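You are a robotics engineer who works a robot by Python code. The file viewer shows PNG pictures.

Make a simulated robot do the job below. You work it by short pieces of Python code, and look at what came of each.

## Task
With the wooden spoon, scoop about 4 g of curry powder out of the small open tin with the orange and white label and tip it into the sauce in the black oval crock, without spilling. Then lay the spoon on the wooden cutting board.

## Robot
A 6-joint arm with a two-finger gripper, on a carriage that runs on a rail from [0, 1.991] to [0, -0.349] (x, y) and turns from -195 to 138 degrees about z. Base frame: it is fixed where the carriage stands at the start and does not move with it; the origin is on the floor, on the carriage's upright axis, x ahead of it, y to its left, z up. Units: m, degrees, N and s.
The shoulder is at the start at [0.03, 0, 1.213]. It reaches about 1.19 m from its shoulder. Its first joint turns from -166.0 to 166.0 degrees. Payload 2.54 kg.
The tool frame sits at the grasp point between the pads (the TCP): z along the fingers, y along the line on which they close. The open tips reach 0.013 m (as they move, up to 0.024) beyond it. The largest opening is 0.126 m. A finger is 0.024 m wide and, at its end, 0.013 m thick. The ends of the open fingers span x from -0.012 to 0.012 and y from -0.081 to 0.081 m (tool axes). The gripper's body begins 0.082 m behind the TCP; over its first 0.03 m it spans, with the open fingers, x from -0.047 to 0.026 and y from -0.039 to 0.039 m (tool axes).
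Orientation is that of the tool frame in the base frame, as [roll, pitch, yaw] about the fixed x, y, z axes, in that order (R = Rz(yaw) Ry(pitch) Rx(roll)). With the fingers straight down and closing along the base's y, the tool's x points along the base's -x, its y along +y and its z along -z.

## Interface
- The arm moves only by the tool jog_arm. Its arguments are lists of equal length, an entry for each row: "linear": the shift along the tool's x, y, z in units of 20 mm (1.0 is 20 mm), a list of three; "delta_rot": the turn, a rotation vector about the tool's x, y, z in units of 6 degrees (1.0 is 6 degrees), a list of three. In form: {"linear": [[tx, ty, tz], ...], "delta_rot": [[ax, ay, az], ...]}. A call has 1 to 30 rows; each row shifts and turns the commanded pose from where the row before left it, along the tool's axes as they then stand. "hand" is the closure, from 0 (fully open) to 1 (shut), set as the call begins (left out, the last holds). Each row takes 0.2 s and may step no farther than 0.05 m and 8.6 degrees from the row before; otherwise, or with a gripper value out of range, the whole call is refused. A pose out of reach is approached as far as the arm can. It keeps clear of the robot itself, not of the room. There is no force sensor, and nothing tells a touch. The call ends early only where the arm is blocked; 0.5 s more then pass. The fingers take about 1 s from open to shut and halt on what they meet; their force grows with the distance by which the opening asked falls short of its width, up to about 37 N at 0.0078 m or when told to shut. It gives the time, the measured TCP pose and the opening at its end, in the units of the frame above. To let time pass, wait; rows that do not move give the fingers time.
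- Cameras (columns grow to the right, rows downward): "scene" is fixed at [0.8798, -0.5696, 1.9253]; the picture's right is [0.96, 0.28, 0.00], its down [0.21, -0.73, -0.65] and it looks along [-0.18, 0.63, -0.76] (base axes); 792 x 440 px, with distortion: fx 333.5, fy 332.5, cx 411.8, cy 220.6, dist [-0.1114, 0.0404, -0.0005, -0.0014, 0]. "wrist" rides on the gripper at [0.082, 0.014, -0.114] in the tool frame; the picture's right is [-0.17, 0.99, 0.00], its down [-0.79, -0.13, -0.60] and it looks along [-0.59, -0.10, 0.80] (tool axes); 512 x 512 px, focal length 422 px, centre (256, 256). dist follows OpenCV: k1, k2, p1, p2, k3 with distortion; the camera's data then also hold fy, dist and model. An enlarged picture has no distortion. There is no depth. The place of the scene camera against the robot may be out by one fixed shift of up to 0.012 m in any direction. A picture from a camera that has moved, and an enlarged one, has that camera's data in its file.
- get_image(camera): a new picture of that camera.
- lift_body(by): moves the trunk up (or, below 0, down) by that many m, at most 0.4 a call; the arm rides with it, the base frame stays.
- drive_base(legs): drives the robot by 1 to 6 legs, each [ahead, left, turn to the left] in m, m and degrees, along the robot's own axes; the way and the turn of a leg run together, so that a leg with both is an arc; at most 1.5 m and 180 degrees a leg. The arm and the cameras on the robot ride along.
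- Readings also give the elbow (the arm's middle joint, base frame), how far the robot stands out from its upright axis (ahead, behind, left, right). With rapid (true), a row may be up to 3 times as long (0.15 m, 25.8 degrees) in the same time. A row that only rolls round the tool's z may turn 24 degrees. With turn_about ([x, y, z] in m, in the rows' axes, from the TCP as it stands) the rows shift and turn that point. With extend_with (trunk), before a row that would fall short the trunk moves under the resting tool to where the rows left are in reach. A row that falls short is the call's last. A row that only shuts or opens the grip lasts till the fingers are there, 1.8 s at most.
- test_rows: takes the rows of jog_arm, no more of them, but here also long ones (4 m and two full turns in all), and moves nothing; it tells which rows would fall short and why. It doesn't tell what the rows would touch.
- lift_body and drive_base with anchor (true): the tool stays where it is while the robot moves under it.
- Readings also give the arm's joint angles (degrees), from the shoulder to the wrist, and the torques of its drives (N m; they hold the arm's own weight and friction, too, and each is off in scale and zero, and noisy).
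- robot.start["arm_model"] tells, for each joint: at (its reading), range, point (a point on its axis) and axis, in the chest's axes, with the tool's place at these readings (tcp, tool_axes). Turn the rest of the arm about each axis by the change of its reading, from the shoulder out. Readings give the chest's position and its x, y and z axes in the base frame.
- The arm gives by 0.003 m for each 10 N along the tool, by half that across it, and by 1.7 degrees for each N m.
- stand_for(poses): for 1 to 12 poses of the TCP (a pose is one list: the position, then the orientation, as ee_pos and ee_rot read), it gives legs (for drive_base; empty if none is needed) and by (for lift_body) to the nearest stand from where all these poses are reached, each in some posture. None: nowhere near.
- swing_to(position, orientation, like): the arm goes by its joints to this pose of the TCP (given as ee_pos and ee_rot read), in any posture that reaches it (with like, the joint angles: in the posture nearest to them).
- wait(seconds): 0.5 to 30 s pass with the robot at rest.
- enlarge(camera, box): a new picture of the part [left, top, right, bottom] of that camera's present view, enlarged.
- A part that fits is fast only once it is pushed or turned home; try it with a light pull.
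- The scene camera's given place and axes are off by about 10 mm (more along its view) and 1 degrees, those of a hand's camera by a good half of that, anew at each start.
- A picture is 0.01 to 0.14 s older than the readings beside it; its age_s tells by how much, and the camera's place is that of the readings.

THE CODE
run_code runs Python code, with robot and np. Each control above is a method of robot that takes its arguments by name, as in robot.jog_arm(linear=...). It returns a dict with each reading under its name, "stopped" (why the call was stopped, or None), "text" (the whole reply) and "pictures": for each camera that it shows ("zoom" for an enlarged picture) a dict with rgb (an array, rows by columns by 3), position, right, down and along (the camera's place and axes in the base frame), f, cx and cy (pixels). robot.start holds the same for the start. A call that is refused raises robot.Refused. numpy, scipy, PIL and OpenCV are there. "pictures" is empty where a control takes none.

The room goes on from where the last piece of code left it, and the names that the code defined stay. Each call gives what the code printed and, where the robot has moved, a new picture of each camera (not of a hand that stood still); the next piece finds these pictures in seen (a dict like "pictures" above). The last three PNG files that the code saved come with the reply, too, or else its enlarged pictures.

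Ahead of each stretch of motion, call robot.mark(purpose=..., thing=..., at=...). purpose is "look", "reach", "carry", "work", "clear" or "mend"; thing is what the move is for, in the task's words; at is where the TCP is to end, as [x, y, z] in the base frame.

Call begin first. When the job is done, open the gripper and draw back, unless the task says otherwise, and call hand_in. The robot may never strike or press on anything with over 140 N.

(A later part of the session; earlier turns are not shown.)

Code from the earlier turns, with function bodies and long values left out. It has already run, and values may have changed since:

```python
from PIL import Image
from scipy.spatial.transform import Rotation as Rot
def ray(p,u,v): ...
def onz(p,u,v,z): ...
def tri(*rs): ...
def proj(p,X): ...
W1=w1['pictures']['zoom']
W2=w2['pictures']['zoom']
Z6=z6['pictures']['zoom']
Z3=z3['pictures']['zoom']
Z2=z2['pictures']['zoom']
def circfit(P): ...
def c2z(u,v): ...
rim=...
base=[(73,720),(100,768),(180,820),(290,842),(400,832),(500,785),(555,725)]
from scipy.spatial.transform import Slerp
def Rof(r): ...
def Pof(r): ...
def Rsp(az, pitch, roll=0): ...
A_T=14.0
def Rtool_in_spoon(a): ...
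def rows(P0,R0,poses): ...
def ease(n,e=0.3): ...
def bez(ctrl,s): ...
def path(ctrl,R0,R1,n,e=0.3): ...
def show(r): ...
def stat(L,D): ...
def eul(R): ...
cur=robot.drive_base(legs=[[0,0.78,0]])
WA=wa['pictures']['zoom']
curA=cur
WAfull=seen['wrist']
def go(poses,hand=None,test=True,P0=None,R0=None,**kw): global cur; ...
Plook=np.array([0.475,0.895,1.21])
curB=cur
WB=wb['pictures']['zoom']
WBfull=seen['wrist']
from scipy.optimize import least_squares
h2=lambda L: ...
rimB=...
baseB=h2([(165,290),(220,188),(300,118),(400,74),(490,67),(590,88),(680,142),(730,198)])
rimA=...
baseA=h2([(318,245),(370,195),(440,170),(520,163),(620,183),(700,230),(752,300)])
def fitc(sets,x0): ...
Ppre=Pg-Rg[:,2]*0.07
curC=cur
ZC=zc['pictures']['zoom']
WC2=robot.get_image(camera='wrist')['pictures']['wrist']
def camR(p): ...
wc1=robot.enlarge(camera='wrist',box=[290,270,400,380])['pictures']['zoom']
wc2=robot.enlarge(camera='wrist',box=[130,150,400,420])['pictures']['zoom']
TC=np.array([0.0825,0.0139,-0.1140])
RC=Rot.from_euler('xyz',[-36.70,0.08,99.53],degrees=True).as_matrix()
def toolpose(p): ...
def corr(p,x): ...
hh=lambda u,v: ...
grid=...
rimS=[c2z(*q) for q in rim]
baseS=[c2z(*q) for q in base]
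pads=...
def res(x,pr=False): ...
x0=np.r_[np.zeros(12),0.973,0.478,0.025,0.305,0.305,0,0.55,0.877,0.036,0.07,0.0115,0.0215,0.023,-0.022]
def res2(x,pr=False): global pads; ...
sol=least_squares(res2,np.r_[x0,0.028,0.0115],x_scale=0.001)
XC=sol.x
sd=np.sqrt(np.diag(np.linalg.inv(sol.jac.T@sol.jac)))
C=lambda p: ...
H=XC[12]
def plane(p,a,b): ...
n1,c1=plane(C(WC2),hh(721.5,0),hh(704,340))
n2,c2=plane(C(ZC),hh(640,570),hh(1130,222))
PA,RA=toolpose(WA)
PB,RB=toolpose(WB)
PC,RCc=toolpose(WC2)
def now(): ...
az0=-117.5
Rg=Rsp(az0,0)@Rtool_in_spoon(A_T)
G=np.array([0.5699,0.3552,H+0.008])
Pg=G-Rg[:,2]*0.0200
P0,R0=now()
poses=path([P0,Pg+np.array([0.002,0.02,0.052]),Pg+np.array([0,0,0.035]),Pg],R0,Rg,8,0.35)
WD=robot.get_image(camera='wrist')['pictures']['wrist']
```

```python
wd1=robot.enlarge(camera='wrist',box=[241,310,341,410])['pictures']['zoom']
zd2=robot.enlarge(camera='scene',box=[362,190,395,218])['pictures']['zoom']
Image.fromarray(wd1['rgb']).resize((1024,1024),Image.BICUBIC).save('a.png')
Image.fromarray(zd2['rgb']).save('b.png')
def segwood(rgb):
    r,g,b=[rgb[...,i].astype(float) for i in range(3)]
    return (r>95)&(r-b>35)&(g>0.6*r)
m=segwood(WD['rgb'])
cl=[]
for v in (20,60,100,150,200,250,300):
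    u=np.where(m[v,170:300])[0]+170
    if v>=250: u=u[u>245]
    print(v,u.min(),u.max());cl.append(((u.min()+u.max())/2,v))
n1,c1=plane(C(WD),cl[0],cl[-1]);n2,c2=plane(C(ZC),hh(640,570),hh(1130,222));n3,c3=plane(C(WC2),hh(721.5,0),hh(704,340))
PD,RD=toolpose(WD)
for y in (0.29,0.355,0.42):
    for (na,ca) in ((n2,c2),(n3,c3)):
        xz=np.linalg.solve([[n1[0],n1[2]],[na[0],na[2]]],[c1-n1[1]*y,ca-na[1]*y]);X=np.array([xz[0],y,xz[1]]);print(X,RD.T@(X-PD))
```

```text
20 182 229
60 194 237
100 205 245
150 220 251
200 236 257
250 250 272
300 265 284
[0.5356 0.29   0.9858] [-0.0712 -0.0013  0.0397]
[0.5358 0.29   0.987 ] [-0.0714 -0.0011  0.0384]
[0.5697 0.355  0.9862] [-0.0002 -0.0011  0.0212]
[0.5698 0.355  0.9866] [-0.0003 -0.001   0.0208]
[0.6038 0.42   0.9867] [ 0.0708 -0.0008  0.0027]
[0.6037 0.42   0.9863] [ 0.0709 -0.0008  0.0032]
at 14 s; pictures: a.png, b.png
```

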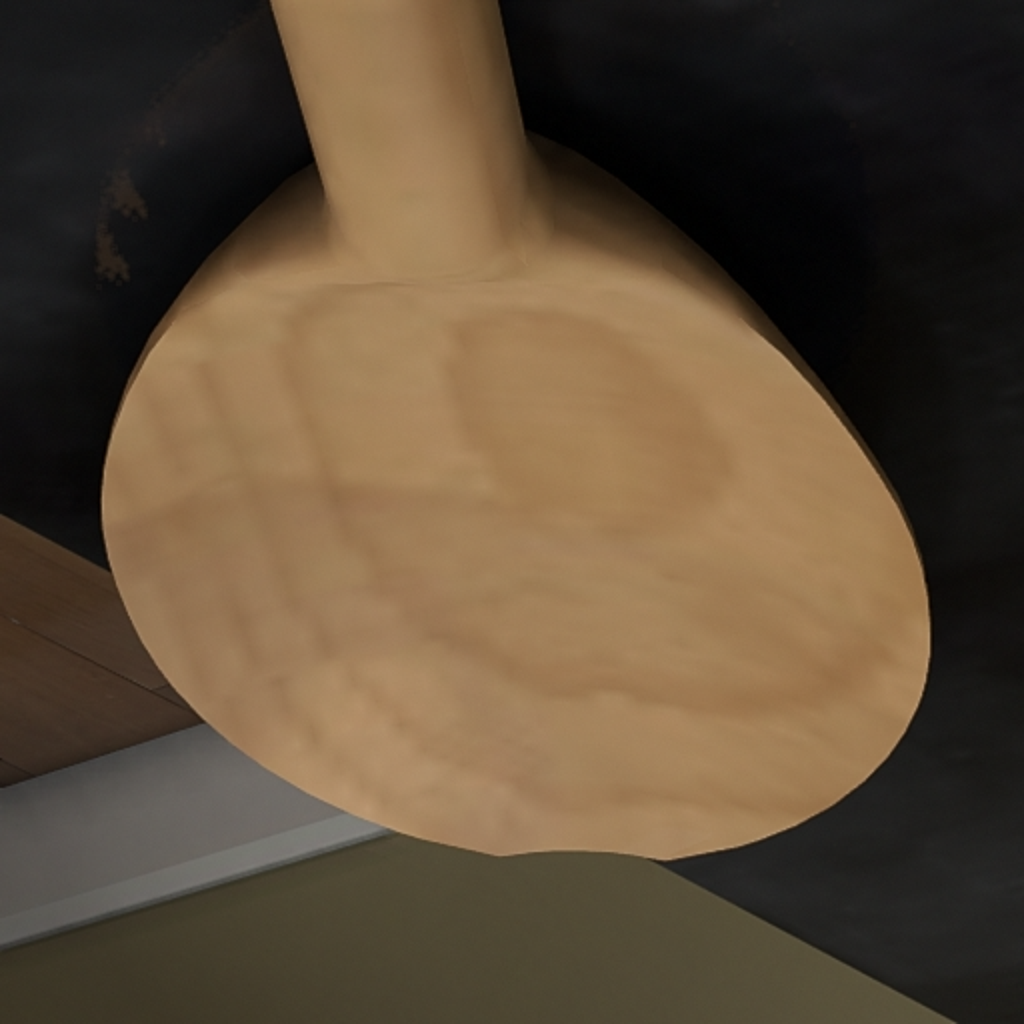

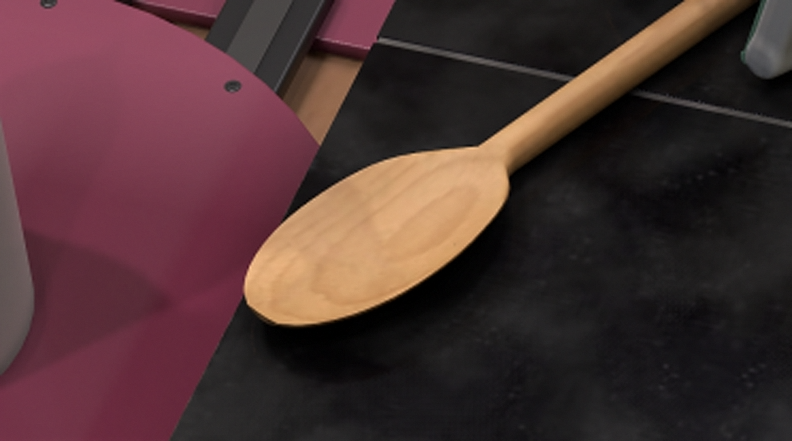

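```python
outl=[(500,856),(400,835),(300,792),(200,718),(130,620),(102,500),(120,410),(175,320),(240,280),(330,265),(530,265),(680,280),(780,355),(860,450),(915,545),(931,640),(905,730),(840,800),(750,845),(665,860),(580,851)]
outS=[(245,295),(252,262),(285,218),(330,185),(380,161),(430,149),(478,147),(509,172),(508,195),(485,228),(440,268),(390,298),(335,320),(290,326),(268,322)]
Rs0=Rsp(az0,0);T0=np.array([0.4915,0.2044,0])
for zr in (0.989,0.991):
    print(zr)
    print(np.round(np.array([(Rs0.T@(onz(C(wd1),*hh(*q),zr)-T0))[:2] for q in outl])*1000,1).tolist())
    print(np.round(np.array([(Rs0.T@(onz(C(zd2),*q,zr)-T0))[:2] for q in outS])*1000,1).tolist())
P0,R0=now()
tgt=P0+np.array([0,0,-0.002])+R0@np.array([0,-0.001,0])
robot.mark(purpose='reach',thing='wooden spoon',at=tgt.tolist())
go([(tgt,R0)]*5,hand=1.0,P0=P0,R0=R0)
print(cur['joint torques'])
```

```text
0.989
[[0.1, -5.4], [-5.1, -11.5], [-14.0, -17.0], [-27.4, -21.4], [-42.9, -23.2], [-59.4, -21.9], [-70.4, -18.9], [-80.1, -14.2], [-83.8, -10.1], [-84.4, -5.3], [-82.2, 5.0], [-78.8, 12.7], [-69.1, 17.4], [-56.4, 21.2], [-43.0, 23.9], [-29.1, 24.4], [-15.3, 22.3], [-4.5, 17.7], [2.1, 11.4], [3.4, 5.5], [0.5, 0.0]]
[[-2.0, -9.3], [-11.2, -17.0], [-28.1, -22.8], [-44.8, -23.3], [-60.2, -20.3], [-72.7, -13.8], [-82.3, -4.9], [-81.5, 8.1], [-75.3, 14.2], [-62.6, 18.7], [-44.2, 20.8], [-27.7, 19.2], [-12.3, 14.6], [-2.7, 7.7], [0.3, 2.4]]
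0.991
[[-5.1, -4.9], [-10.3, -11.0], [-19.0, -16.3], [-32.1, -20.7], [-47.4, -22.4], [-63.6, -21.2], [-74.3, -18.3], [-83.9, -13.6], [-87.5, -9.6], [-88.1, -4.9], [-85.9, 5.3], [-82.6, 12.7], [-73.1, 17.4], [-60.6, 21.1], [-47.5, 23.8], [-33.8, 24.3], [-20.3, 22.2], [-9.7, 17.7], [-3.2, 11.5], [-1.9, 5.7], [-4.8, 0.3]]
[[-0.9, -7.7], [-10.1, -15.4], [-27.0, -21.3], [-43.6, -21.7], [-59.0, -18.7], [-71.5, -12.3], [-81.0, -3.4], [-80.2, 9.6], [-74.1, 15.7], [-61.4, 20.2], [-43.1, 22.3], [-26.5, 20.7], [-11.2, 16.1], [-1.6, 9.2], [1.4, 3.9]]
rows 5 max step 0.0022332208756993895 0.0
{'t': 14.7, 'ee_pos': [0.5738, 0.3595, 1.0047], 'ee_rot': [-179.9, 14.1, 62.6], 'finger_gap': 0.0101, 'joint angles': [31.7, 42.1, 0.0, 138.8, -14.0, 88.9, 85.5], 'stopped': None}
err [ 0.0015 -0.0001  0.0001] [ 0.017  -0.1049  0.026 ]
[1.14, -34.86, -0.71, -13.8, -0.27, 0.34, 0.04]
at 15 s; pictures: scene, wrist
```

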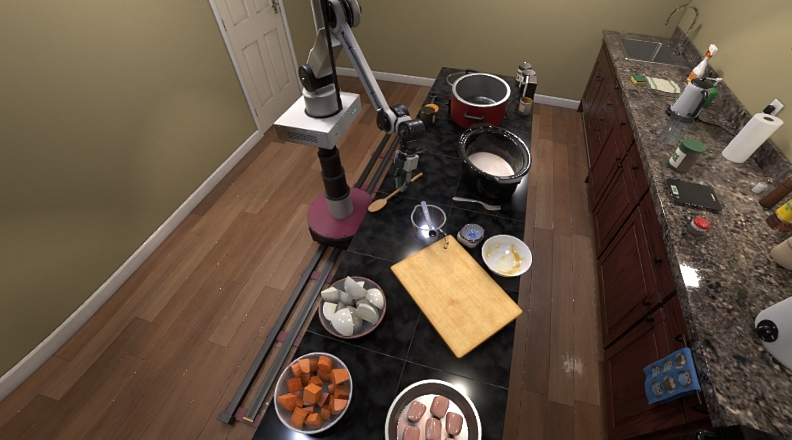

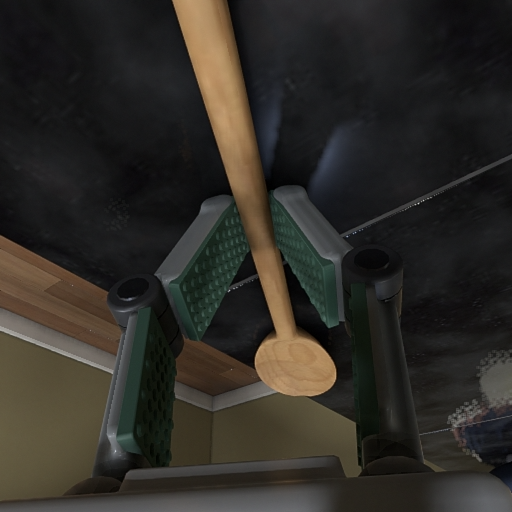

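```python
from scipy.ndimage import map_coordinates,gaussian_filter
def samp(p,X):
    uv=proj(p,X.reshape(-1,3));g=p['rgb'].astype(float)
    return np.stack([map_coordinates(g[...,i],[uv[:,1],uv[:,0]],order=1) for i in range(3)],1).reshape(X.shape[:-1]+(3,))
ss=np.arange(-90,6,0.25);yy=np.arange(-26,26,0.25);SS,YY=np.meshgrid(ss,yy,indexing='ij')
def orth(p,Z): 
    X=np.stack([SS/1000,YY/1000,np.zeros_like(SS)],-1)@Rs0.T+T0;X[...,2]=Z;return samp(C(p),X)
tiles=[]
for z in (0.990,0.986,0.982):
    row=[]
    for p in (wd1,wc1,zd2):
        o=orth(p,z).mean(2);o=o-gaussian_filter(o,14);row.append(np.clip(128+o*12,0,255))
    tiles.append(np.hstack(row))
Image.fromarray(np.hstack(tiles).astype(np.uint8)).save('a.png')
# plane sweep
zs=np.arange(0.977,0.9945,0.0005);sc=[]
for z in zs:
    os_=[]
    for p in (wd1,zd2):
        o=orth(p,z).mean(2);o=gaussian_filter(o,3)-gaussian_filter(o,10);os_.append(np.clip(o,-6,6))
    a,b=os_;sc.append(gaussian_filter(a*b,16)/np.sqrt(gaussian_filter(a*a,16)*gaussian_filter(b*b,16)))
sc=np.array(sc);best=zs[sc.argmax(0)]
for s_ in (-8,-15,-25,-35,-45,-55,-65,-75):
    i=np.argmin(abs(ss-s_));print(s_,[(round((best[i,j]-0.990)*1000,1),round(sc[:,i,j].max(),2)) for j in [np.argmin(abs(yy-y)) for y in (-14,-7,0,7,14)]])
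```

```text
-8 [(np.float64(-2.5), np.float64(0.5)), (np.float64(-1.0), np.float64(0.59)), (np.float64(-1.0), np.float64(0.41)), (np.float64(1.0), np.float64(0.46)), (np.float64(1.5), np.float64(0.73))]
-15 [(np.float64(-3.0), np.float64(0.72)), (np.float64(-4.5), np.float64(0.59)), (np.float64(-4.5), np.float64(0.47)), (np.float64(2.0), np.float64(0.62)), (np.float64(2.0), np.float64(0.81))]
-25 [(np.float64(-5.0), np.float64(0.72)), (np.float64(-6.0), np.float64(0.78)), (np.float64(-5.5), np.float64(0.62)), (np.float64(-3.5), np.float64(0.29)), (np.float64(3.0), np.float64(0.73))]
-35 [(np.float64(-2.0), np.float64(0.77)), (np.float64(-6.0), np.float64(0.64)), (np.float64(-6.0), np.float64(0.58)), (np.float64(-4.5), np.float64(0.29)), (np.float64(3.0), np.float64(0.35))]
-45 [(np.float64(-2.0), np.float64(0.64)), (np.float64(-6.5), np.float64(0.7)), (np.float64(-6.5), np.float64(0.45)), (np.float64(-3.5), np.float64(0.49)), (np.float64(1.5), np.float64(0.52))]
-55 [(np.float64(-2.5), np.float64(0.7)), (np.float64(-3.5), np.float64(0.64)), (np.float64(-3.5), np.float64(0.71)), (np.float64(-2.5), np.float64(0.69)), (np.float64(-1.0), np.float64(0.67))]
-65 [(np.float64(-3.0), np.float64(0.85)), (np.float64(-3.5), np.float64(0.88)), (np.float64(-4.0), np.float64(0.86)), (np.float64(-4.0), np.float64(0.85)), (np.float64(-5.5), np.float64(0.81))]
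-75 [(np.float64(-4.0), np.float64(0.88)), (np.float64(-3.5), np.float64(0.68)), (np.float64(-3.5), np.float64(0.62)), (np.float64(-3.0), np.float64(0.86)), (np.float64(-3.5), np.float64(0.91))]
at 15 s; pictures: a.png
```

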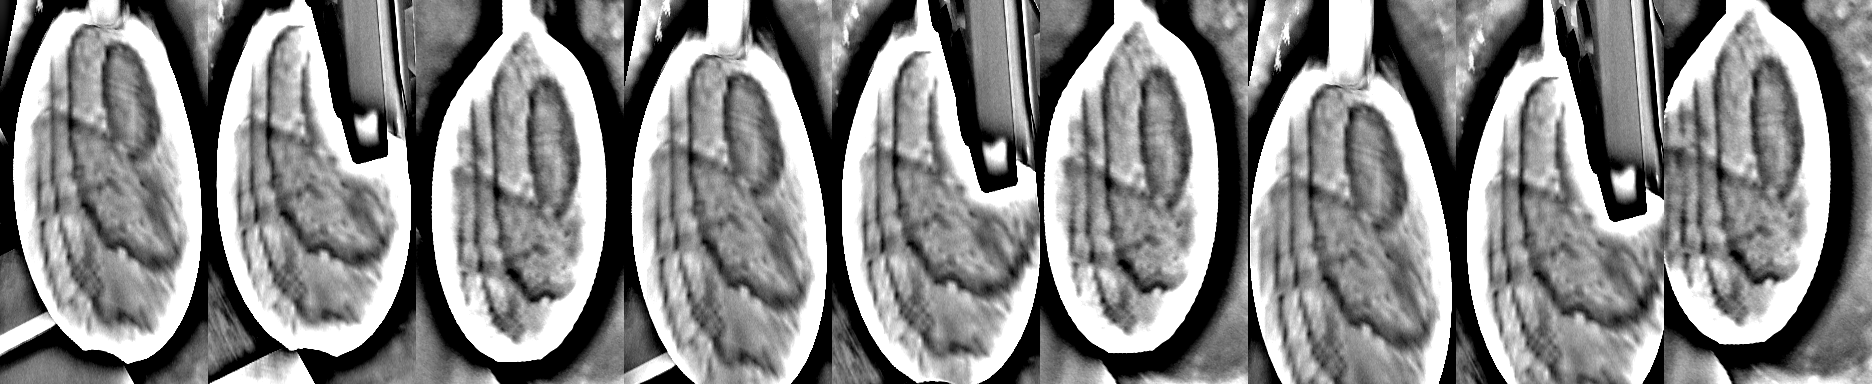

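```python
WE=robot.get_image(camera='wrist')['pictures']['wrist'];we1=robot.enlarge(camera='wrist',box=[241,310,341,410])['pictures']['zoom']
P0,R0=now()
TIPt=R0.T@(np.array([0.4925,0.204,0.990])-P0);RSt=R0.T@Rsp(az0,0)   # spoon in the tool frame
print(TIPt)
def tool_from(tip,Rs):
    R=Rs@RSt.T;return tip-R@TIPt,R
def spoon_from(P,R): return P+R@TIPt,R@RSt
TIN=np.array([0.547,0.8725,H]);AZ=-72.
U=np.array([np.cos(np.radians(AZ)),np.sin(np.radians(AZ)),0]);V=np.array([-U[1],U[0],0])
def tinpose(u,z,th,v=0,roll=0): return tool_from(TIN+U*u/1000+V*v/1000+np.array([0,0,z/1000]),Rsp(AZ,th,roll))
P1,R1=tinpose(0,98,66)
n=22;sv=ease(n,0.25);sl=Slerp([0,1],Rot.from_matrix([R0,R1]))
poses=[]
for s_ in sv:
    a=np.clip((s_-0.06)/0.94,0,1);a=0.5*a+0.5*(3*a*a-2*a**3)
    poses.append((bez([P0,P0+[0,0,0.17],[0.54,0.72,1.27],P1],s_),sl(a).as_matrix()))
for p,r in poses[::2]+[poses[-1]]:
    t_,rs=spoon_from(p,r);print(p,t_,t_-rs[:,0]*0.3)
robot.mark(purpose='carry',thing='wooden spoon to the curry powder tin',at=P1.tolist())
# check the steepest pose of the scoop too
L,D=rows(P0,R0,[poses[5],poses[12],poses[-1],tinpose(-4,40,76),tinpose(0,5,74),tinpose(30,5,54),tinpose(30,75,8),tinpose(30,110,0)]);print(robot.test_rows(linear=L,delta_rot=D)['text'].split('\n')[0])
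go(poses,P0=P0,R0=R0)
```

```text
[-0.1663  0.0012  0.058 ]
[0.5724 0.3601 1.0069] [0.4925 0.204  0.9911] [0.631  0.4701 0.9911]
[0.5723 0.3619 1.0259] [0.4923 0.2057 1.0102] [0.6309 0.4718 1.0102]
[0.5707 0.3791 1.0713] [0.4965 0.2214 1.0458] [0.6254 0.4918 1.0624]
[0.5669 0.4231 1.1214] [0.5055 0.2649 1.0744] [0.6125 0.5399 1.1282]
[0.5613 0.4873 1.164 ] [0.5163 0.3339 1.0902] [0.5951 0.6053 1.1908]
[0.5547 0.5661 1.1983] [0.5273 0.4249 1.0967] [0.5751 0.68   1.2471]
[0.5476 0.6539 1.2239] [0.5368 0.5321 1.0972] [0.5547 0.7582 1.2936]
[0.5405 0.7453 1.2404] [0.5434 0.6474 1.094 ] [0.5361 0.8359 1.3273]
[0.5341 0.8346 1.2471] [0.5467 0.7603 1.0879] [0.521  0.9103 1.3465]
[0.5298 0.9009 1.2453] [0.5472 0.8422 1.0801] [0.5121 0.9665 1.3509]
[0.5283 0.9249 1.2427] [0.547  0.8709 1.0761] [0.5094 0.9874 1.35  ]
[0.5283 0.9263 1.2425] [0.547  0.8725 1.0759] [0.5093 0.9885 1.35  ]
every row is in reach
rows 22 max step 0.04669965040817755 6.33542782931006
{'t': 19.5, 'ee_pos': [0.5292, 0.9276, 1.2412], 'ee_rot': [-179.7, -51.7, 107.5], 'finger_gap': 0.0101, 'joint angles': [1.3, 16.9, 0.0, 127.8, 50.2, 105.2, 77.9], 'stopped': None}
err [ 0.0009  0.0013 -0.0013] [-0.2373  0.0777 -0.3371]
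at 20 s; pictures: scene, wrist, 056_zoom.png
```

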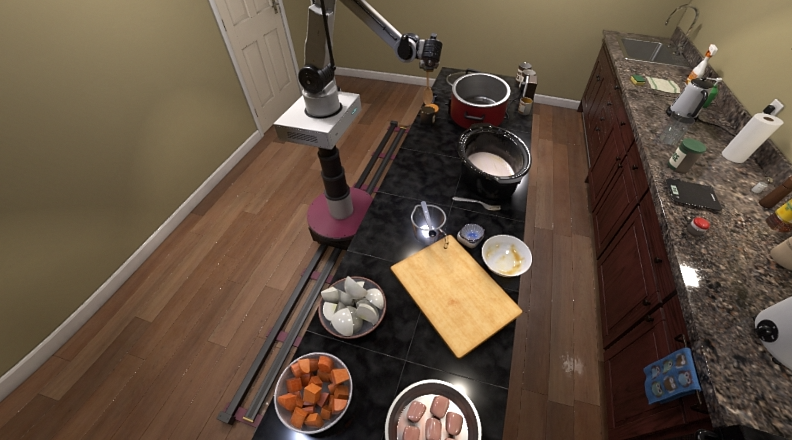

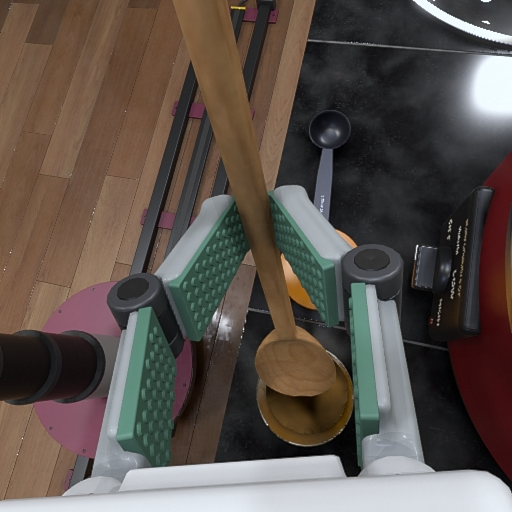

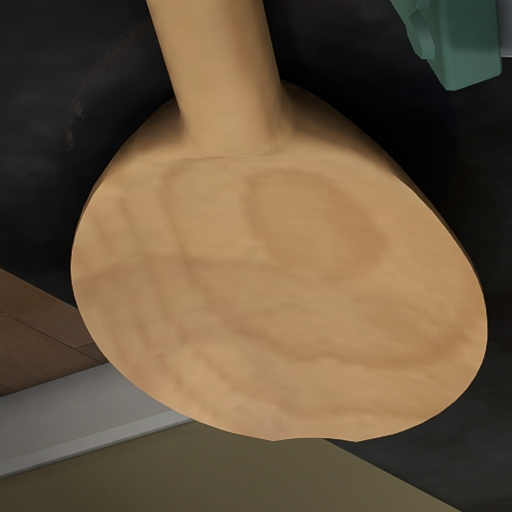

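```python
from PIL import ImageDraw
SW=np.array([0,2,5,10,15,28,44,60,72,80,84.]);WW=np.array([5.5,8.7,11.5,15.3,17.8,21.7,22.7,20.5,16.5,11,6.5])
def outline():
    s=np.linspace(0,84,43);w=np.interp(s,SW,WW)
    return np.r_[np.c_[-s,w,0*s],np.c_[-s,-w,0*s][::-1],[[0,5.5,0]]]/1000
def circ(c,r,z): a=np.linspace(0,2*np.pi,73);return np.c_[c[0]+r*np.cos(a),c[1]+r*np.sin(a),np.full(73,z)]
def overlay(p,curves,scale=2,name='a.png',gamma=1.0):
    rgb=(255*(p['rgb']/255.)**gamma).astype(np.uint8)
    im=Image.fromarray(rgb);im=im.resize((im.width*scale,im.height*scale),Image.BICUBIC);d=ImageDraw.Draw(im)
    for X,col in curves:
        uv=(proj(C(p),X)+.5)*scale-.5
        for q in uv: d.ellipse([q[0]-1.2,q[1]-1.2,q[0]+1.2,q[1]+1.2],fill=col)
    if name: im.save(name)
    return im
def zoomat(cam,X,half,aspect=1.0):
    base_=robot.get_image(camera=cam)['pictures'][cam];u,v=proj(C(base_),X)[0]
    return robot.enlarge(camera=cam,box=[int(u-half*aspect),int(v-half),int(u+half*aspect),int(v+half)])['pictures']['zoom']
wf=robot.enlarge(camera='wrist',box=[240,320,370,450])['pictures']['zoom']
PF,RF=toolpose(wf);tip,rs=spoon_from(PF,RF)
zf=zoomat('scene',TIN+[0,0,0.09],24,1.3)
cv=[(outline()@rs.T+tip,'cyan'),(circ(TIN,0.0354,H+0.0702),'lime'),(circ(TIN,0.035,H+0.024),'red')]
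overlay(wf,cv,2,'a.png',0.8);overlay(zf,cv[:2]+[(circ(TIN,0.0358,H),'red')],2,'b.png',0.7)
print(tip)
```

```text
[0.5455 0.8744 1.0752]
at 20 s; pictures: a.png, b.png
```

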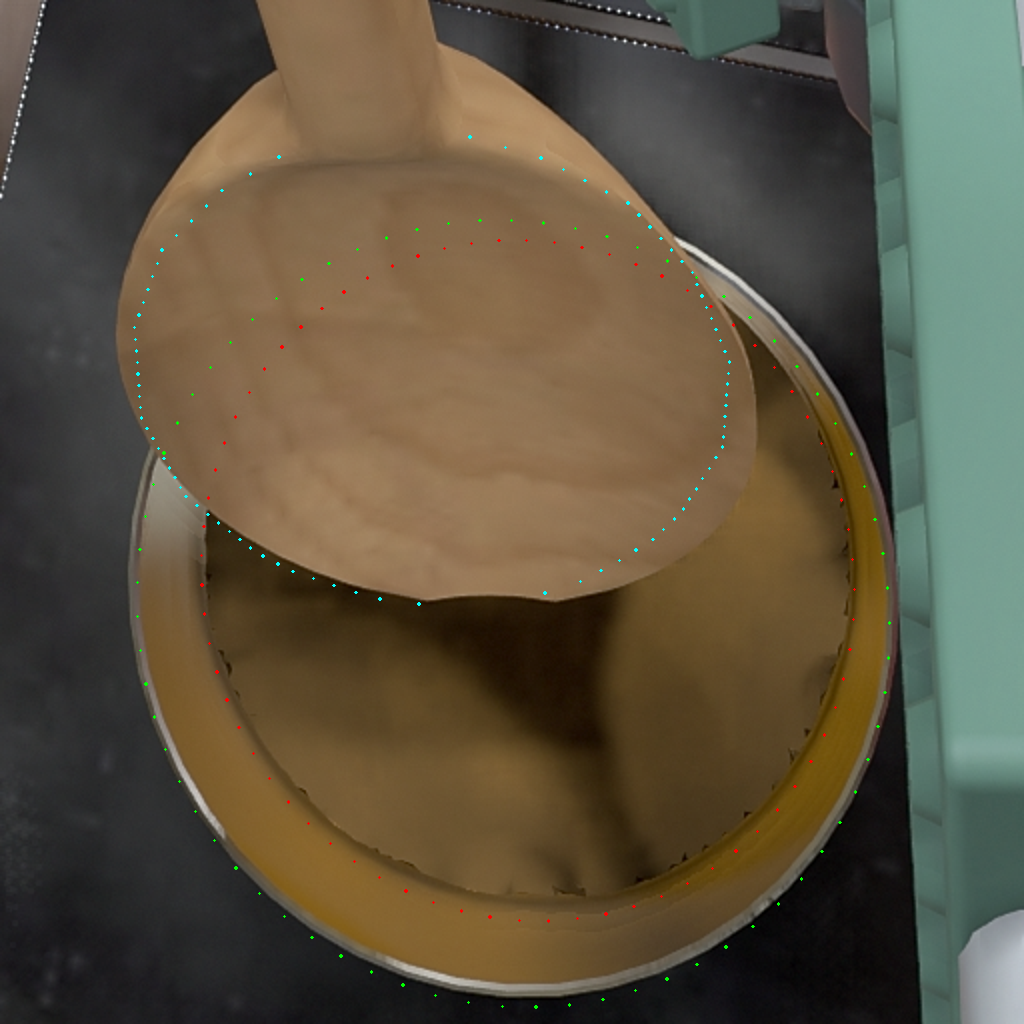

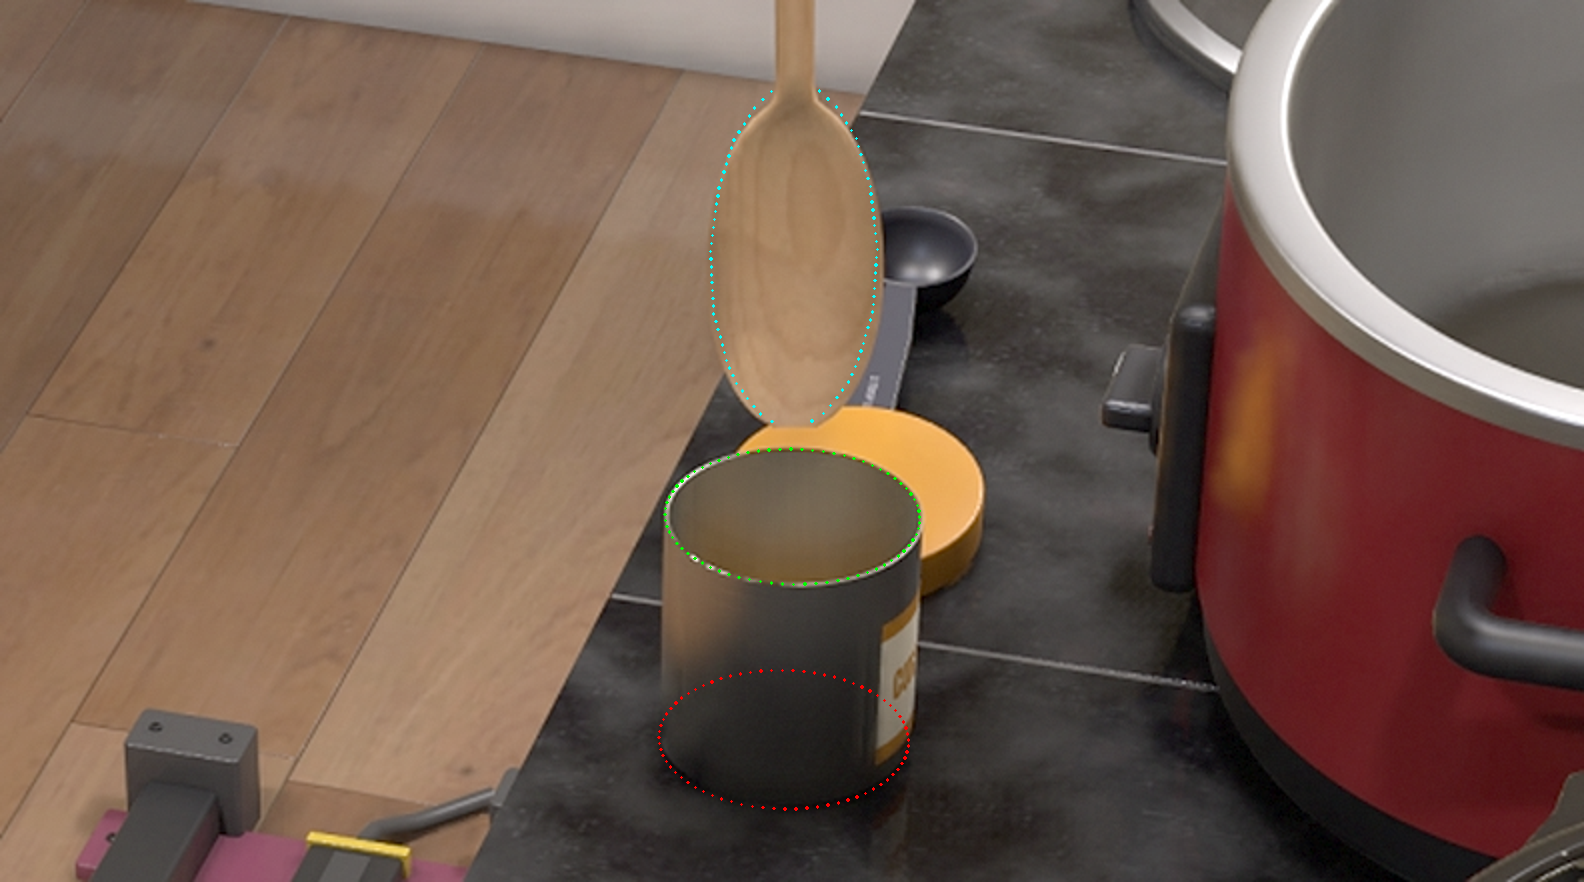

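```python
oW=h2([(425,601),(350,585),(280,556),(210,512),(160,450),(125,380),(117,325),(128,265),(555,602),(630,585),(700,548),(745,495),(758,430),(748,365),(720,300),(680,243)])
oS=h2([(776,427),(745,403),(722,360),(710,300),(710,230),(722,165),(745,124),(817,427),(848,398),(872,350),(884,290),(881,220),(868,165),(845,124)])
rimF=h2([(156,455),(133,560),(145,680),(200,805),(290,910),(400,968),(530,991),(660,966),(780,893),(860,780),(893,640),(880,510),(830,385),(760,293),(685,243)])
cF,rF,e=circfit(np.array([onz(C(wf),*q,H+0.0702) for q in rimF]));print('tin',cF,rF,e)
def ell(a,b,s0,n=400):
    t=np.linspace(-np.pi,np.pi,n);return np.c_[-s0+a*np.cos(t),b*np.sin(t),0*t]
def resS(x):
    tp=PF+RF@(TIPt+x[:3]/1000);rs=RF@RSt@Rot.from_euler('xyz',x[3:6],degrees=True).as_matrix()
    a,b=x[6:8];s0=a*np.sqrt(1-(5.3/b)**2);E=ell(a,b,s0,3000);E[:,2]=x[8]*((E[:,0]+s0)/a)**2-x[8];X=E/1000@rs.T+tp
    out=[]
    for p,pts,sg in ((wf,oW,2.),(zf,oS,0.8)):
        uv=proj(C(p),X);ctr=uv.mean(0)
        for q in pts:
            d=np.linalg.norm(uv-q,axis=1);i=d.argmin();tn=uv[(i+1)%2999]-uv[i-1];tn/=np.linalg.norm(tn);out.append(((q-uv[i])@[tn[1],-tn[0]])/sg)
    for p,qs,sg in ((wf,(oW[0],oW[8]),2.),(zf,(oS[0],oS[7]),2.)):
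        uv=proj(C(p),np.array([[0,-.0053,0],[0,.0053,0]])@rs.T+tp);out+=list(((uv-np.array(qs))/sg).ravel())
    # the handle passes through the pads
    hp=RF.T@(tp+rs@np.array([-0.170,0,-0.0035])-PF);out+=[hp[1]/0.0007,(hp[2]-0.0193)/0.0012]
    out+=list(x[:3]/3)+[x[8]/2]
    return np.array(out)
so=least_squares(resS,[0,0,0,0,0,0,42,24,0.],diff_step=None,x_scale=1);print(so.x,np.round(so.fun,1))
```

```text
tin [0.5468 0.8743] 0.035917715113254096 0.00020653426521491112
[-1.5005  0.9161  0.4833  5.4568 -0.5122  0.7032 43.052  24.3311 -0.2685] [ 0.2 -0.3 -0.4 -0.9  0.6  0.2 -0.4 -1.3  0.3 -0.3 -1.  -1.1  0.4  0.9
 -0.1 -2.1  0.4 -0.   0.1  1.4  1.6 -0.2  0.4 -0.6  0.  -0.4 -0.4  0.7
  0.5  1.1  2.1  0.5 -0.1  0.3  0.   0.2 -0.6 -0.   0.6  2.2 -0.5  0.3
  0.2 -0.1]
at 20 s; pictures: none, as the robot has not moved
```

```python
TIPt=TIPt+so.x[:3]/1000;RSt=RSt@Rot.from_euler('xyz',so.x[3:6],degrees=True).as_matrix()
TIN=np.array([cF[0],cF[1],H])
a_,b_=43.05,24.35;s0_=a_*np.sqrt(1-(5.3/b_)**2)
pts=[]
for ph in np.linspace(0,np.pi/2,14):
    for t in np.linspace(0,2*np.pi,160,endpoint=False):
        x=-s0_+a_*np.cos(t)*np.cos(ph);pts.append([min(x,0),b_*np.sin(t)*np.cos(ph),-11.5*np.sin(ph)])
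for s_ in np.arange(75,170,1.):
    for t in np.linspace(0,2*np.pi,16,endpoint=False): pts.append([-s_,6.5*np.cos(t),-3.7+6.5*np.sin(t)])
SP=np.array(pts)
def clear(u,z,th):
    X=SP@Rsp(0,th).T+[u,0,z];r=np.hypot(X[:,0],X[:,1])
    d=np.where(X[:,2]<70.2,35.3-r,np.hypot(X[:,2]-70.2,np.maximum(0,np.abs(r-35.8)-0.5)))
    return d[X[:,0]<0].min() if (X[:,0]<0).any() else 99,d[X[:,0]>=0].min() if (X[:,0]>=0).any() else 99,X[:,2].min()
for z in (4,6,10,15,20,30,40,50,60,70,75,80):
    for th in np.arange(0,80,0.5):
        us=[u for u in np.arange(20,35,0.5) if clear(u,z,th)[1]>=1.5]
        u=max(us) if us else None
        if u and clear(u,z,th)[0]>=1.8: print(z,'th',th,'u',u,np.round(clear(u,z,th),1));break
for th in (66,70,74,78,82):
    print(th,[(z,min(u for u in np.arange(-30,30,1.) if clear(u,z,th)[0]>=2.5)) for z in (60,40,24,12,5)])
```

```text
4 th 51.5 u 33.0 [2.1 1.9 2.5]
6 th 51.0 u 33.0 [2.5 1.9 4.4]
10 th 49.0 u 33.0 [1.9 1.9 8.4]
15 th 47.0 u 33.0 [ 2.1  1.9 13.3]
20 th 44.5 u 33.0 [ 1.9  1.9 18.2]
30 th 39.5 u 33.0 [ 2.2  1.9 28. ]
40 th 33.0 u 33.0 [ 2.1  1.9 37.5]
50 th 25.0 u 33.0 [ 1.9  2.  46.8]
60 th 17.5 u 33.0 [ 2.   2.  55.7]
70 th 9.5 u 33.0 [ 1.9  2.  63.6]
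75 th 5.0 u 34.5 [ 2.2  2.4 66.6]
80 th 1.0 u 34.5 [ 2.4  6.3 69.2]
66 [(60, np.float64(-17.0)), (40, np.float64(-5.0)), (24, np.float64(2.0)), (12, np.float64(4.0)), (5, np.float64(8.0))]
70 [(60, np.float64(-19.0)), (40, np.float64(-8.0)), (24, np.float64(-2.0)), (12, np.float64(0.0)), (5, np.float64(2.0))]
74 [(60, np.float64(-20.0)), (40, np.float64(-10.0)), (24, np.float64(-6.0)), (12, np.float64(-4.0)), (5, np.float64(-4.0))]
78 [(60, np.float64(-21.0)), (40, np.float64(-13.0)), (24, np.float64(-9.0)), (12, np.float64(-9.0)), (5, np.float64(-9.0))]
82 [(60, np.float64(-22.0)), (40, np.float64(-15.0)), (24, np.float64(-13.0)), (12, np.float64(-12.0)), (5, np.float64(-12.0))]
at 20 s; pictures: none, as the robot has not moved
```

```python
from scipy.interpolate import PchipInterpolator
def state(P,R):
    tp,rs=spoon_from(P,R);d=(tp-TIN)*1000;az,th,ro=Rot.from_matrix(rs).as_euler('ZYX',degrees=True)
    return np.array([d@U,d[2],th,d@V,ro,az])
def tinpose(u,z,th,v=0,roll=0,az=None): return tool_from(TIN+U*u/1000+V*v/1000+np.array([0,0,z/1000]),Rsp(AZ if az is None else az,th,roll))
def keypath(keys,n,e=0.2):
    K=np.array([list(k)+[0,0,AZ][len(k)-3:] for k in keys],float)
    dd=np.sqrt(np.diff(K[:,0])**2+np.diff(K[:,1])**2+(1.2*np.diff(K[:,2]))**2+np.diff(K[:,3])**2+(0.8*np.diff(K[:,4]))**2+np.diff(K[:,5])**2);t=np.r_[0,np.cumsum(dd)];t/=t[-1]
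    f=PchipInterpolator(t,K);return f(ease(n,e))
st=state(PF,RF);print(st)
Kp=keypath([st,(-6,70,70),(-5,42,73),(-2,22,73),(3,10,71),(12,6,66),(22,5.5,59.5),(31,8,52)],22)
for k in Kp: print(np.round(k,1),np.round(clear(*k[:3]),1))
robot.mark(purpose='work',thing='curry powder in the tin',at=tinpose(*Kp[-1])[0].tolist())
go([tinpose(*k) for k in Kp],P0=PF,R0=RF)
def look(half=70,gam=0.8,dz=0):
    w=robot.enlarge(camera='wrist',box=[300-half,385-half,300+half,385+half])['pictures']['zoom']
    P,R=toolpose(w);tp,rs=spoon_from(P,R);print('state',np.round(state(P,R),1),np.round(state(Pof(cur),Rof(cur)),1))
    return w,P,R,tp,rs
def outline(): 
    E=ell(a_,b_,s0_,90);E[:,0]=np.minimum(E[:,0],0);return E/1000
wg,PG,RG,tp,rs=look(75)
zg=zoomat('scene',TIN+[0,0,0.07],24,1.3)
cv=[(outline()@rs.T+tp,'cyan'),(circ(TIN,0.0359,H+0.0702),'lime')]
overlay(wg,cv,2,'a.png',0.8);overlay(zg,cv,2,'b.png',0.7)
```

```text
[  0.114   95.8683  65.4463  -0.3115   6.5788 -70.9959]
[ -0.   95.5  65.5  -0.3   6.4 -71. ] [37.1 99.  94.6]
[ -0.7  93.7  65.9  -0.3   5.7 -71.1] [35.5 99.  92.8]
[ -2.1  89.7  66.7  -0.2   4.2 -71.4] [32.1 99.  88.9]
[ -3.9  83.9  67.8  -0.1   2.3 -71.7] [27.3 99.  83. ]
[ -5.4  77.2  69.   -0.    0.7 -71.9] [22.2 99.  76.4]
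[ -6.   70.3  70.   -0.    0.  -72. ] [17.7 99.  69.6]
[ -5.9  63.3  71.    0.    0.  -72. ] [14.1 99.  62.6]
[ -5.7  56.1  72.    0.    0.  -72. ] [11.1 99.  55.5]
[ -5.4  48.9  72.7   0.    0.  -72. ] [ 8.7 99.  48.3]
[ -5.   41.8  73.    0.    0.  -72. ] [ 6.7 99.  41.2]
[ -4.3  34.6  73.    0.    0.  -72. ] [ 5.3 99.  34. ]
[ -3.1  27.4  73.    0.    0.  -72. ] [ 4.7 99.  26.8]
[ -1.6  20.5  73.    0.    0.  -72. ] [ 4.9 99.  19.9]
[  0.9  13.2  72.    0.    0.  -72. ] [ 5.6 26.  12.6]
[  4.7   8.7  70.2   0.    0.  -72. ] [ 7.  17.4  8. ]
[ 10.7   6.2  66.8   0.    0.  -72. ] [ 6.8 12.8  5.3]
[ 16.5   5.7  63.3   0.    0.  -72. ] [ 7.  11.2  4.6]
[ 22.    5.5  59.5   0.    0.  -72. ] [ 6.3 10.9  4.3]
[ 26.5   6.2  56.    0.    0.  -72. ] [5.2 8.2 4.9]
[ 29.5   7.3  53.4   0.    0.  -72. ] [4.3 5.4 5.8]
[ 30.8   7.9  52.2   0.    0.  -72. ] [3.9 4.1 6.4]
[ 31.   8.  52.   0.   0. -72.] [3.8 3.9 6.5]
rows 22 max step 0.007902063301861401 3.7823064675275133
{'t': 24.3, 'ee_pos': [0.5307, 0.9341, 1.1365], 'ee_rot': [-175.0, -38.7, 109.1], 'finger_gap': 0.0101, 'joint angles': [-3.7, 24.5, 0.0, 136.6, 36.5, 104.6, 77.3], 'stopped': None}
err [ 0.0021 -0.0018  0.0006] [0.2933 0.0436 0.2719]
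state [ 33.7   7.8  52.3   2.2   0.2 -71.5] [ 32.6   8.1  52.3   2.1   0.1 -71.7]
at 26 s; pictures: scene, wrist, a.png, b.png
```

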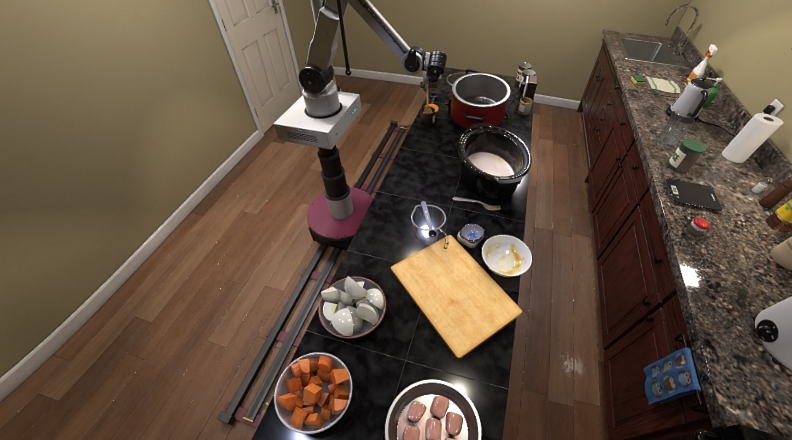

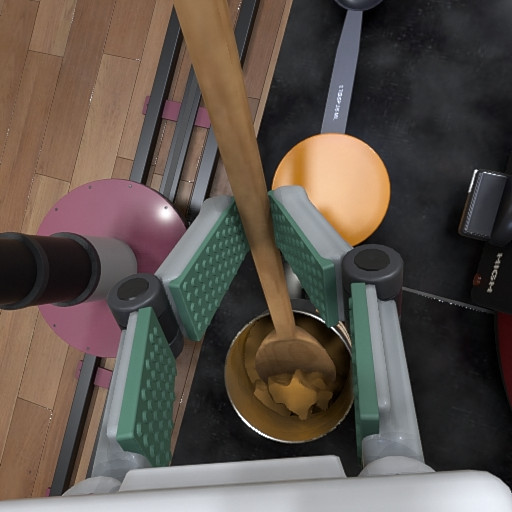

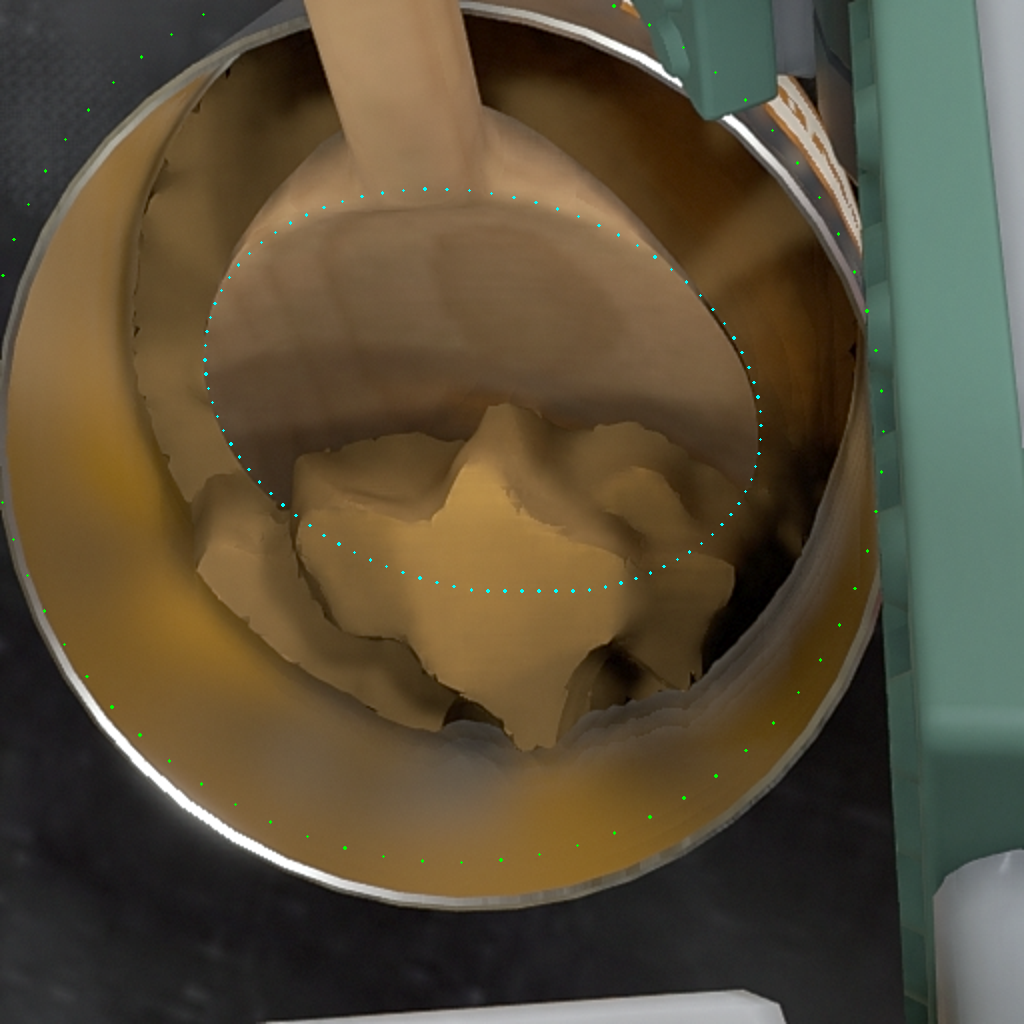

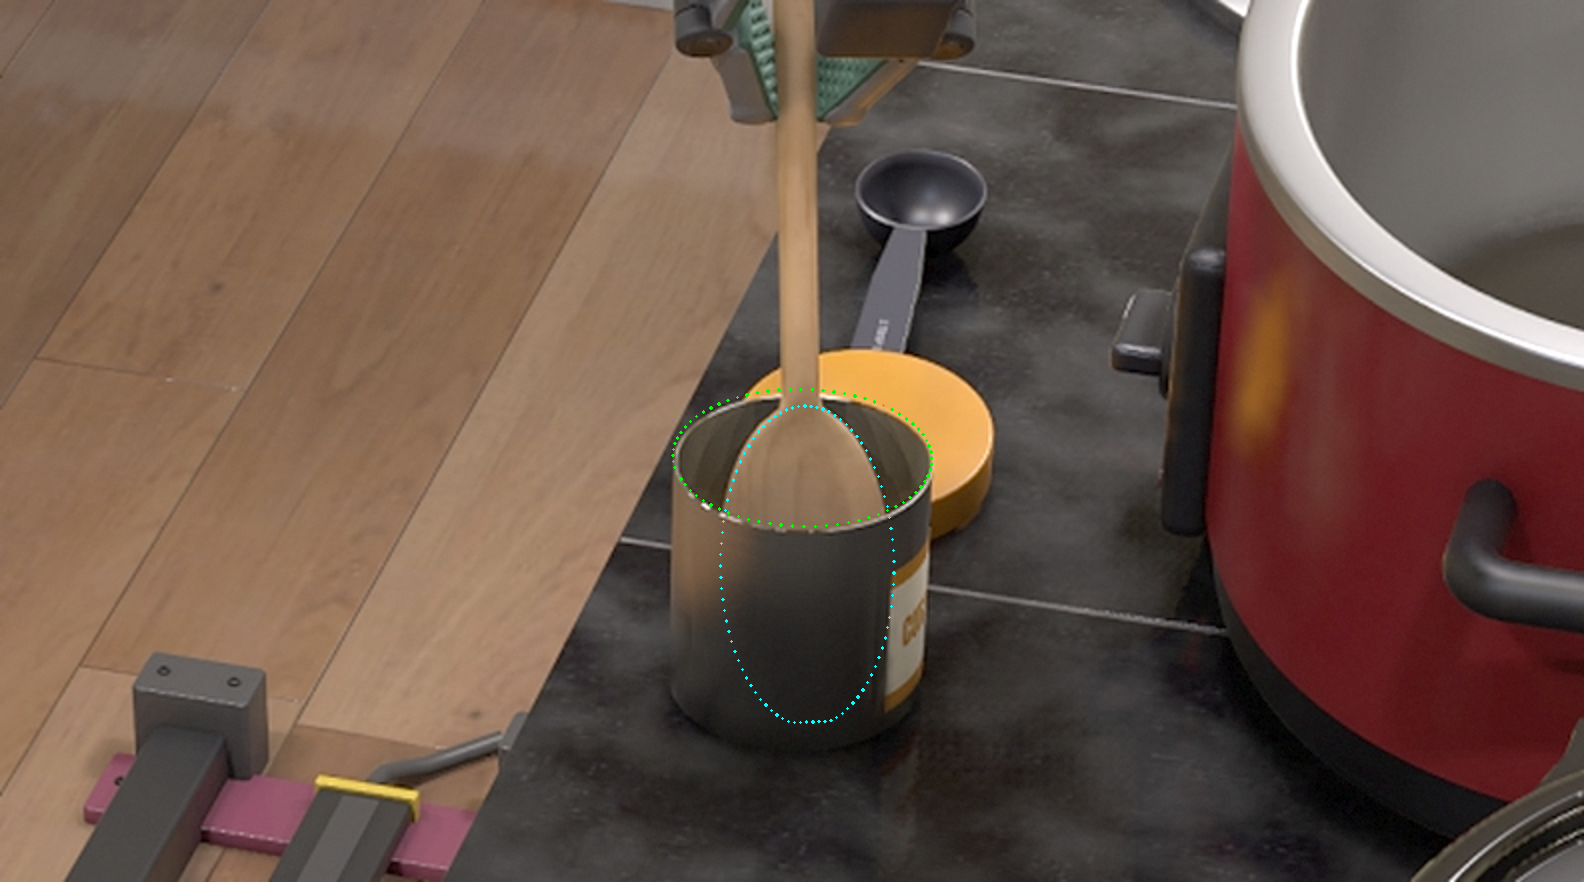

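```python
rimG=h2([(5,380),(30,265),(90,165),(170,87),(290,20),(500,12),(600,43),(680,83),(780,175),(845,275),(875,620),(815,735),(700,838),(600,886),(480,905),(350,888),(240,843),(130,758),(50,640),(10,530)])
cG,rG,e=circfit(np.array([onz(C(wg),*q,H+0.0702) for q in rimG]));print('tin',cG,rG,e,(np.r_[cG,H]-TIN)@np.c_[U,V]*1000)
rimGS=h2([(674,462),(700,421),(750,400),(850,399),(905,422),(932,462),(905,507),(810,530),(720,513)])
cS,rS,e=circfit(np.array([onz(C(zg),*q,H+0.0702) for q in rimGS]));print('scene tin',cS,rS,e,(np.r_[cS,H]-TIN)@np.c_[U,V]*1000)
rimFS=h2([(666,516),(690,475),(745,453),(840,453),(897,477),(921,516),(895,560),(800,584),(710,566)])
cS0,rS,e=circfit(np.array([onz(C(zf),*q,H+0.0702) for q in rimFS]));print('scene tin before',cS0,rS,e,(np.r_[cS0,H]-TIN)@np.c_[U,V]*1000)
TIN=np.array([cG[0],cG[1],H]);st=state(PG,RG);print(st,clear(*st[:3]))
```

```text
tin [0.5485 0.8712] 0.03580845798286075 0.0001674305935420705 [3.5067 0.7131]
scene tin [0.5477 0.8722] 0.03567323085405354 0.00022401082426830505 [2.3492 0.2189]
scene tin before [0.5474 0.873 ] 0.0355788675737143 0.0001536412275319424 [1.4433 0.1738]
[ 30.182    7.7683  52.2861   1.4472   0.2411 -71.4542] (np.float64(3.4392952526266938), np.float64(4.68197920521251), np.float64(6.257849512968141))
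at 26 s; pictures: none, as the robot has not moved
```

```python
Kp=keypath([st,(32,14,49,0.5),(32.5,24,44),(32.5,35,37.5),(31.5,46,30.5),(30,57,23),(28,68,14),(26,78,5.5),(25,86,-1)],24,0.22)
for k in Kp: print(np.round(k,1),np.round(clear(*k[:3]),1))
robot.mark(purpose='work',thing='curry powder in the tin',at=tinpose(*Kp[-1])[0].tolist())
go([tinpose(*k) for k in Kp],P0=PG,R0=RG)
wh,PH,RH,tp,rs=look(62)
zh=zoomat('scene',TIN+[0,0,0.07],20,1.3)
cv=[(outline()@rs.T+tp,'cyan'),(circ(TIN,0.0359,H+0.0702),'lime')]
overlay(wh,cv,2,'a.png',0.8);overlay(zh,cv,2,'b.png',0.7)
```

```text
[ 30.2   7.9  52.2   1.4   0.2 -71.5] [3.4 4.6 6.4]
[ 30.6   8.8  51.7   1.2   0.2 -71.6] [3.5 4.3 7.3]
[ 31.3  10.9  50.6   0.9   0.1 -71.8] [3.7 3.6 9.3]
[ 32.   14.2  48.9   0.5   0.  -72. ] [ 3.7  2.9 12.5]
[ 32.3  18.5  46.8   0.2   0.  -72. ] [ 3.7  2.6 16.8]
[ 32.5  23.2  44.4   0.    0.  -72. ] [ 3.7  2.4 21.4]
[ 32.5  27.7  41.9   0.    0.  -72. ] [ 3.5  2.4 25.8]
[ 32.5  32.1  39.3   0.    0.  -72. ] [ 3.3  2.4 30.1]
[ 32.5  36.5  36.6   0.    0.  -72. ] [ 3.2  2.5 34.3]
[ 32.1  40.9  33.8   0.    0.  -72. ] [ 4.   2.8 38.5]
[ 31.6  45.2  31.    0.    0.  -72. ] [ 4.3  3.3 42.6]
[ 31.1  49.4  28.2   0.    0.  -72. ] [ 4.1  3.8 46.6]
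[ 30.5  53.7  25.4   0.    0.  -72. ] [ 3.8  4.4 50.5]
[ 29.9  57.8  22.4   0.    0.  -72. ] [ 3.7  5.  54.2]
[ 29.2  61.7  19.3   0.    0.  -72. ] [ 3.5  5.7 57.7]
[ 28.5  65.5  16.1   0.    0.  -72. ] [ 3.   6.4 60.9]
[ 27.7  69.3  12.9   0.    0.  -72. ] [ 3.   7.1 63.9]
[ 26.9  73.1   9.7   0.    0.  -72. ] [ 3.1  8.4 66.7]
[ 26.2  76.8   6.5   0.    0.  -72. ] [ 3.3 10.4 69.2]
[ 25.6  80.4   3.5   0.    0.  -72. ] [ 3.7 12.5 71.2]
[ 25.3  83.2   1.2   0.    0.  -72. ] [ 4.1 14.6 72.6]
[ 25.1  85.   -0.2   0.    0.  -72. ] [ 4.4 16.  73.4]
[ 25.   85.8  -0.9   0.    0.  -72. ] [ 4.5 16.6 73.1]
[ 25.  86.  -1.   0.   0. -72.] [ 4.5 16.7 72.9]
rows 24 max step 0.007053021195463035 3.2238235593748117
{'t': 32.5, 'ee_pos': [0.5031, 1.0172, 1.0787], 'ee_rot': [-174.3, 14.5, 108.6], 'finger_gap': 0.0104, 'joint angles': [-33.6, 26.1, 0.0, 138.3, -12.7, 99.3, 104.4], 'stopped': None}
err [-0.      0.0008  0.0005] [ 0.0887  0.0126 -0.0315]
state [ 24.3  87.6  -1.   -0.9  -0.2 -72.1] [ 24.2  86.2  -0.9   0.1   0.  -72. ]
at 33 s; pictures: scene, wrist, a.png, b.png
```

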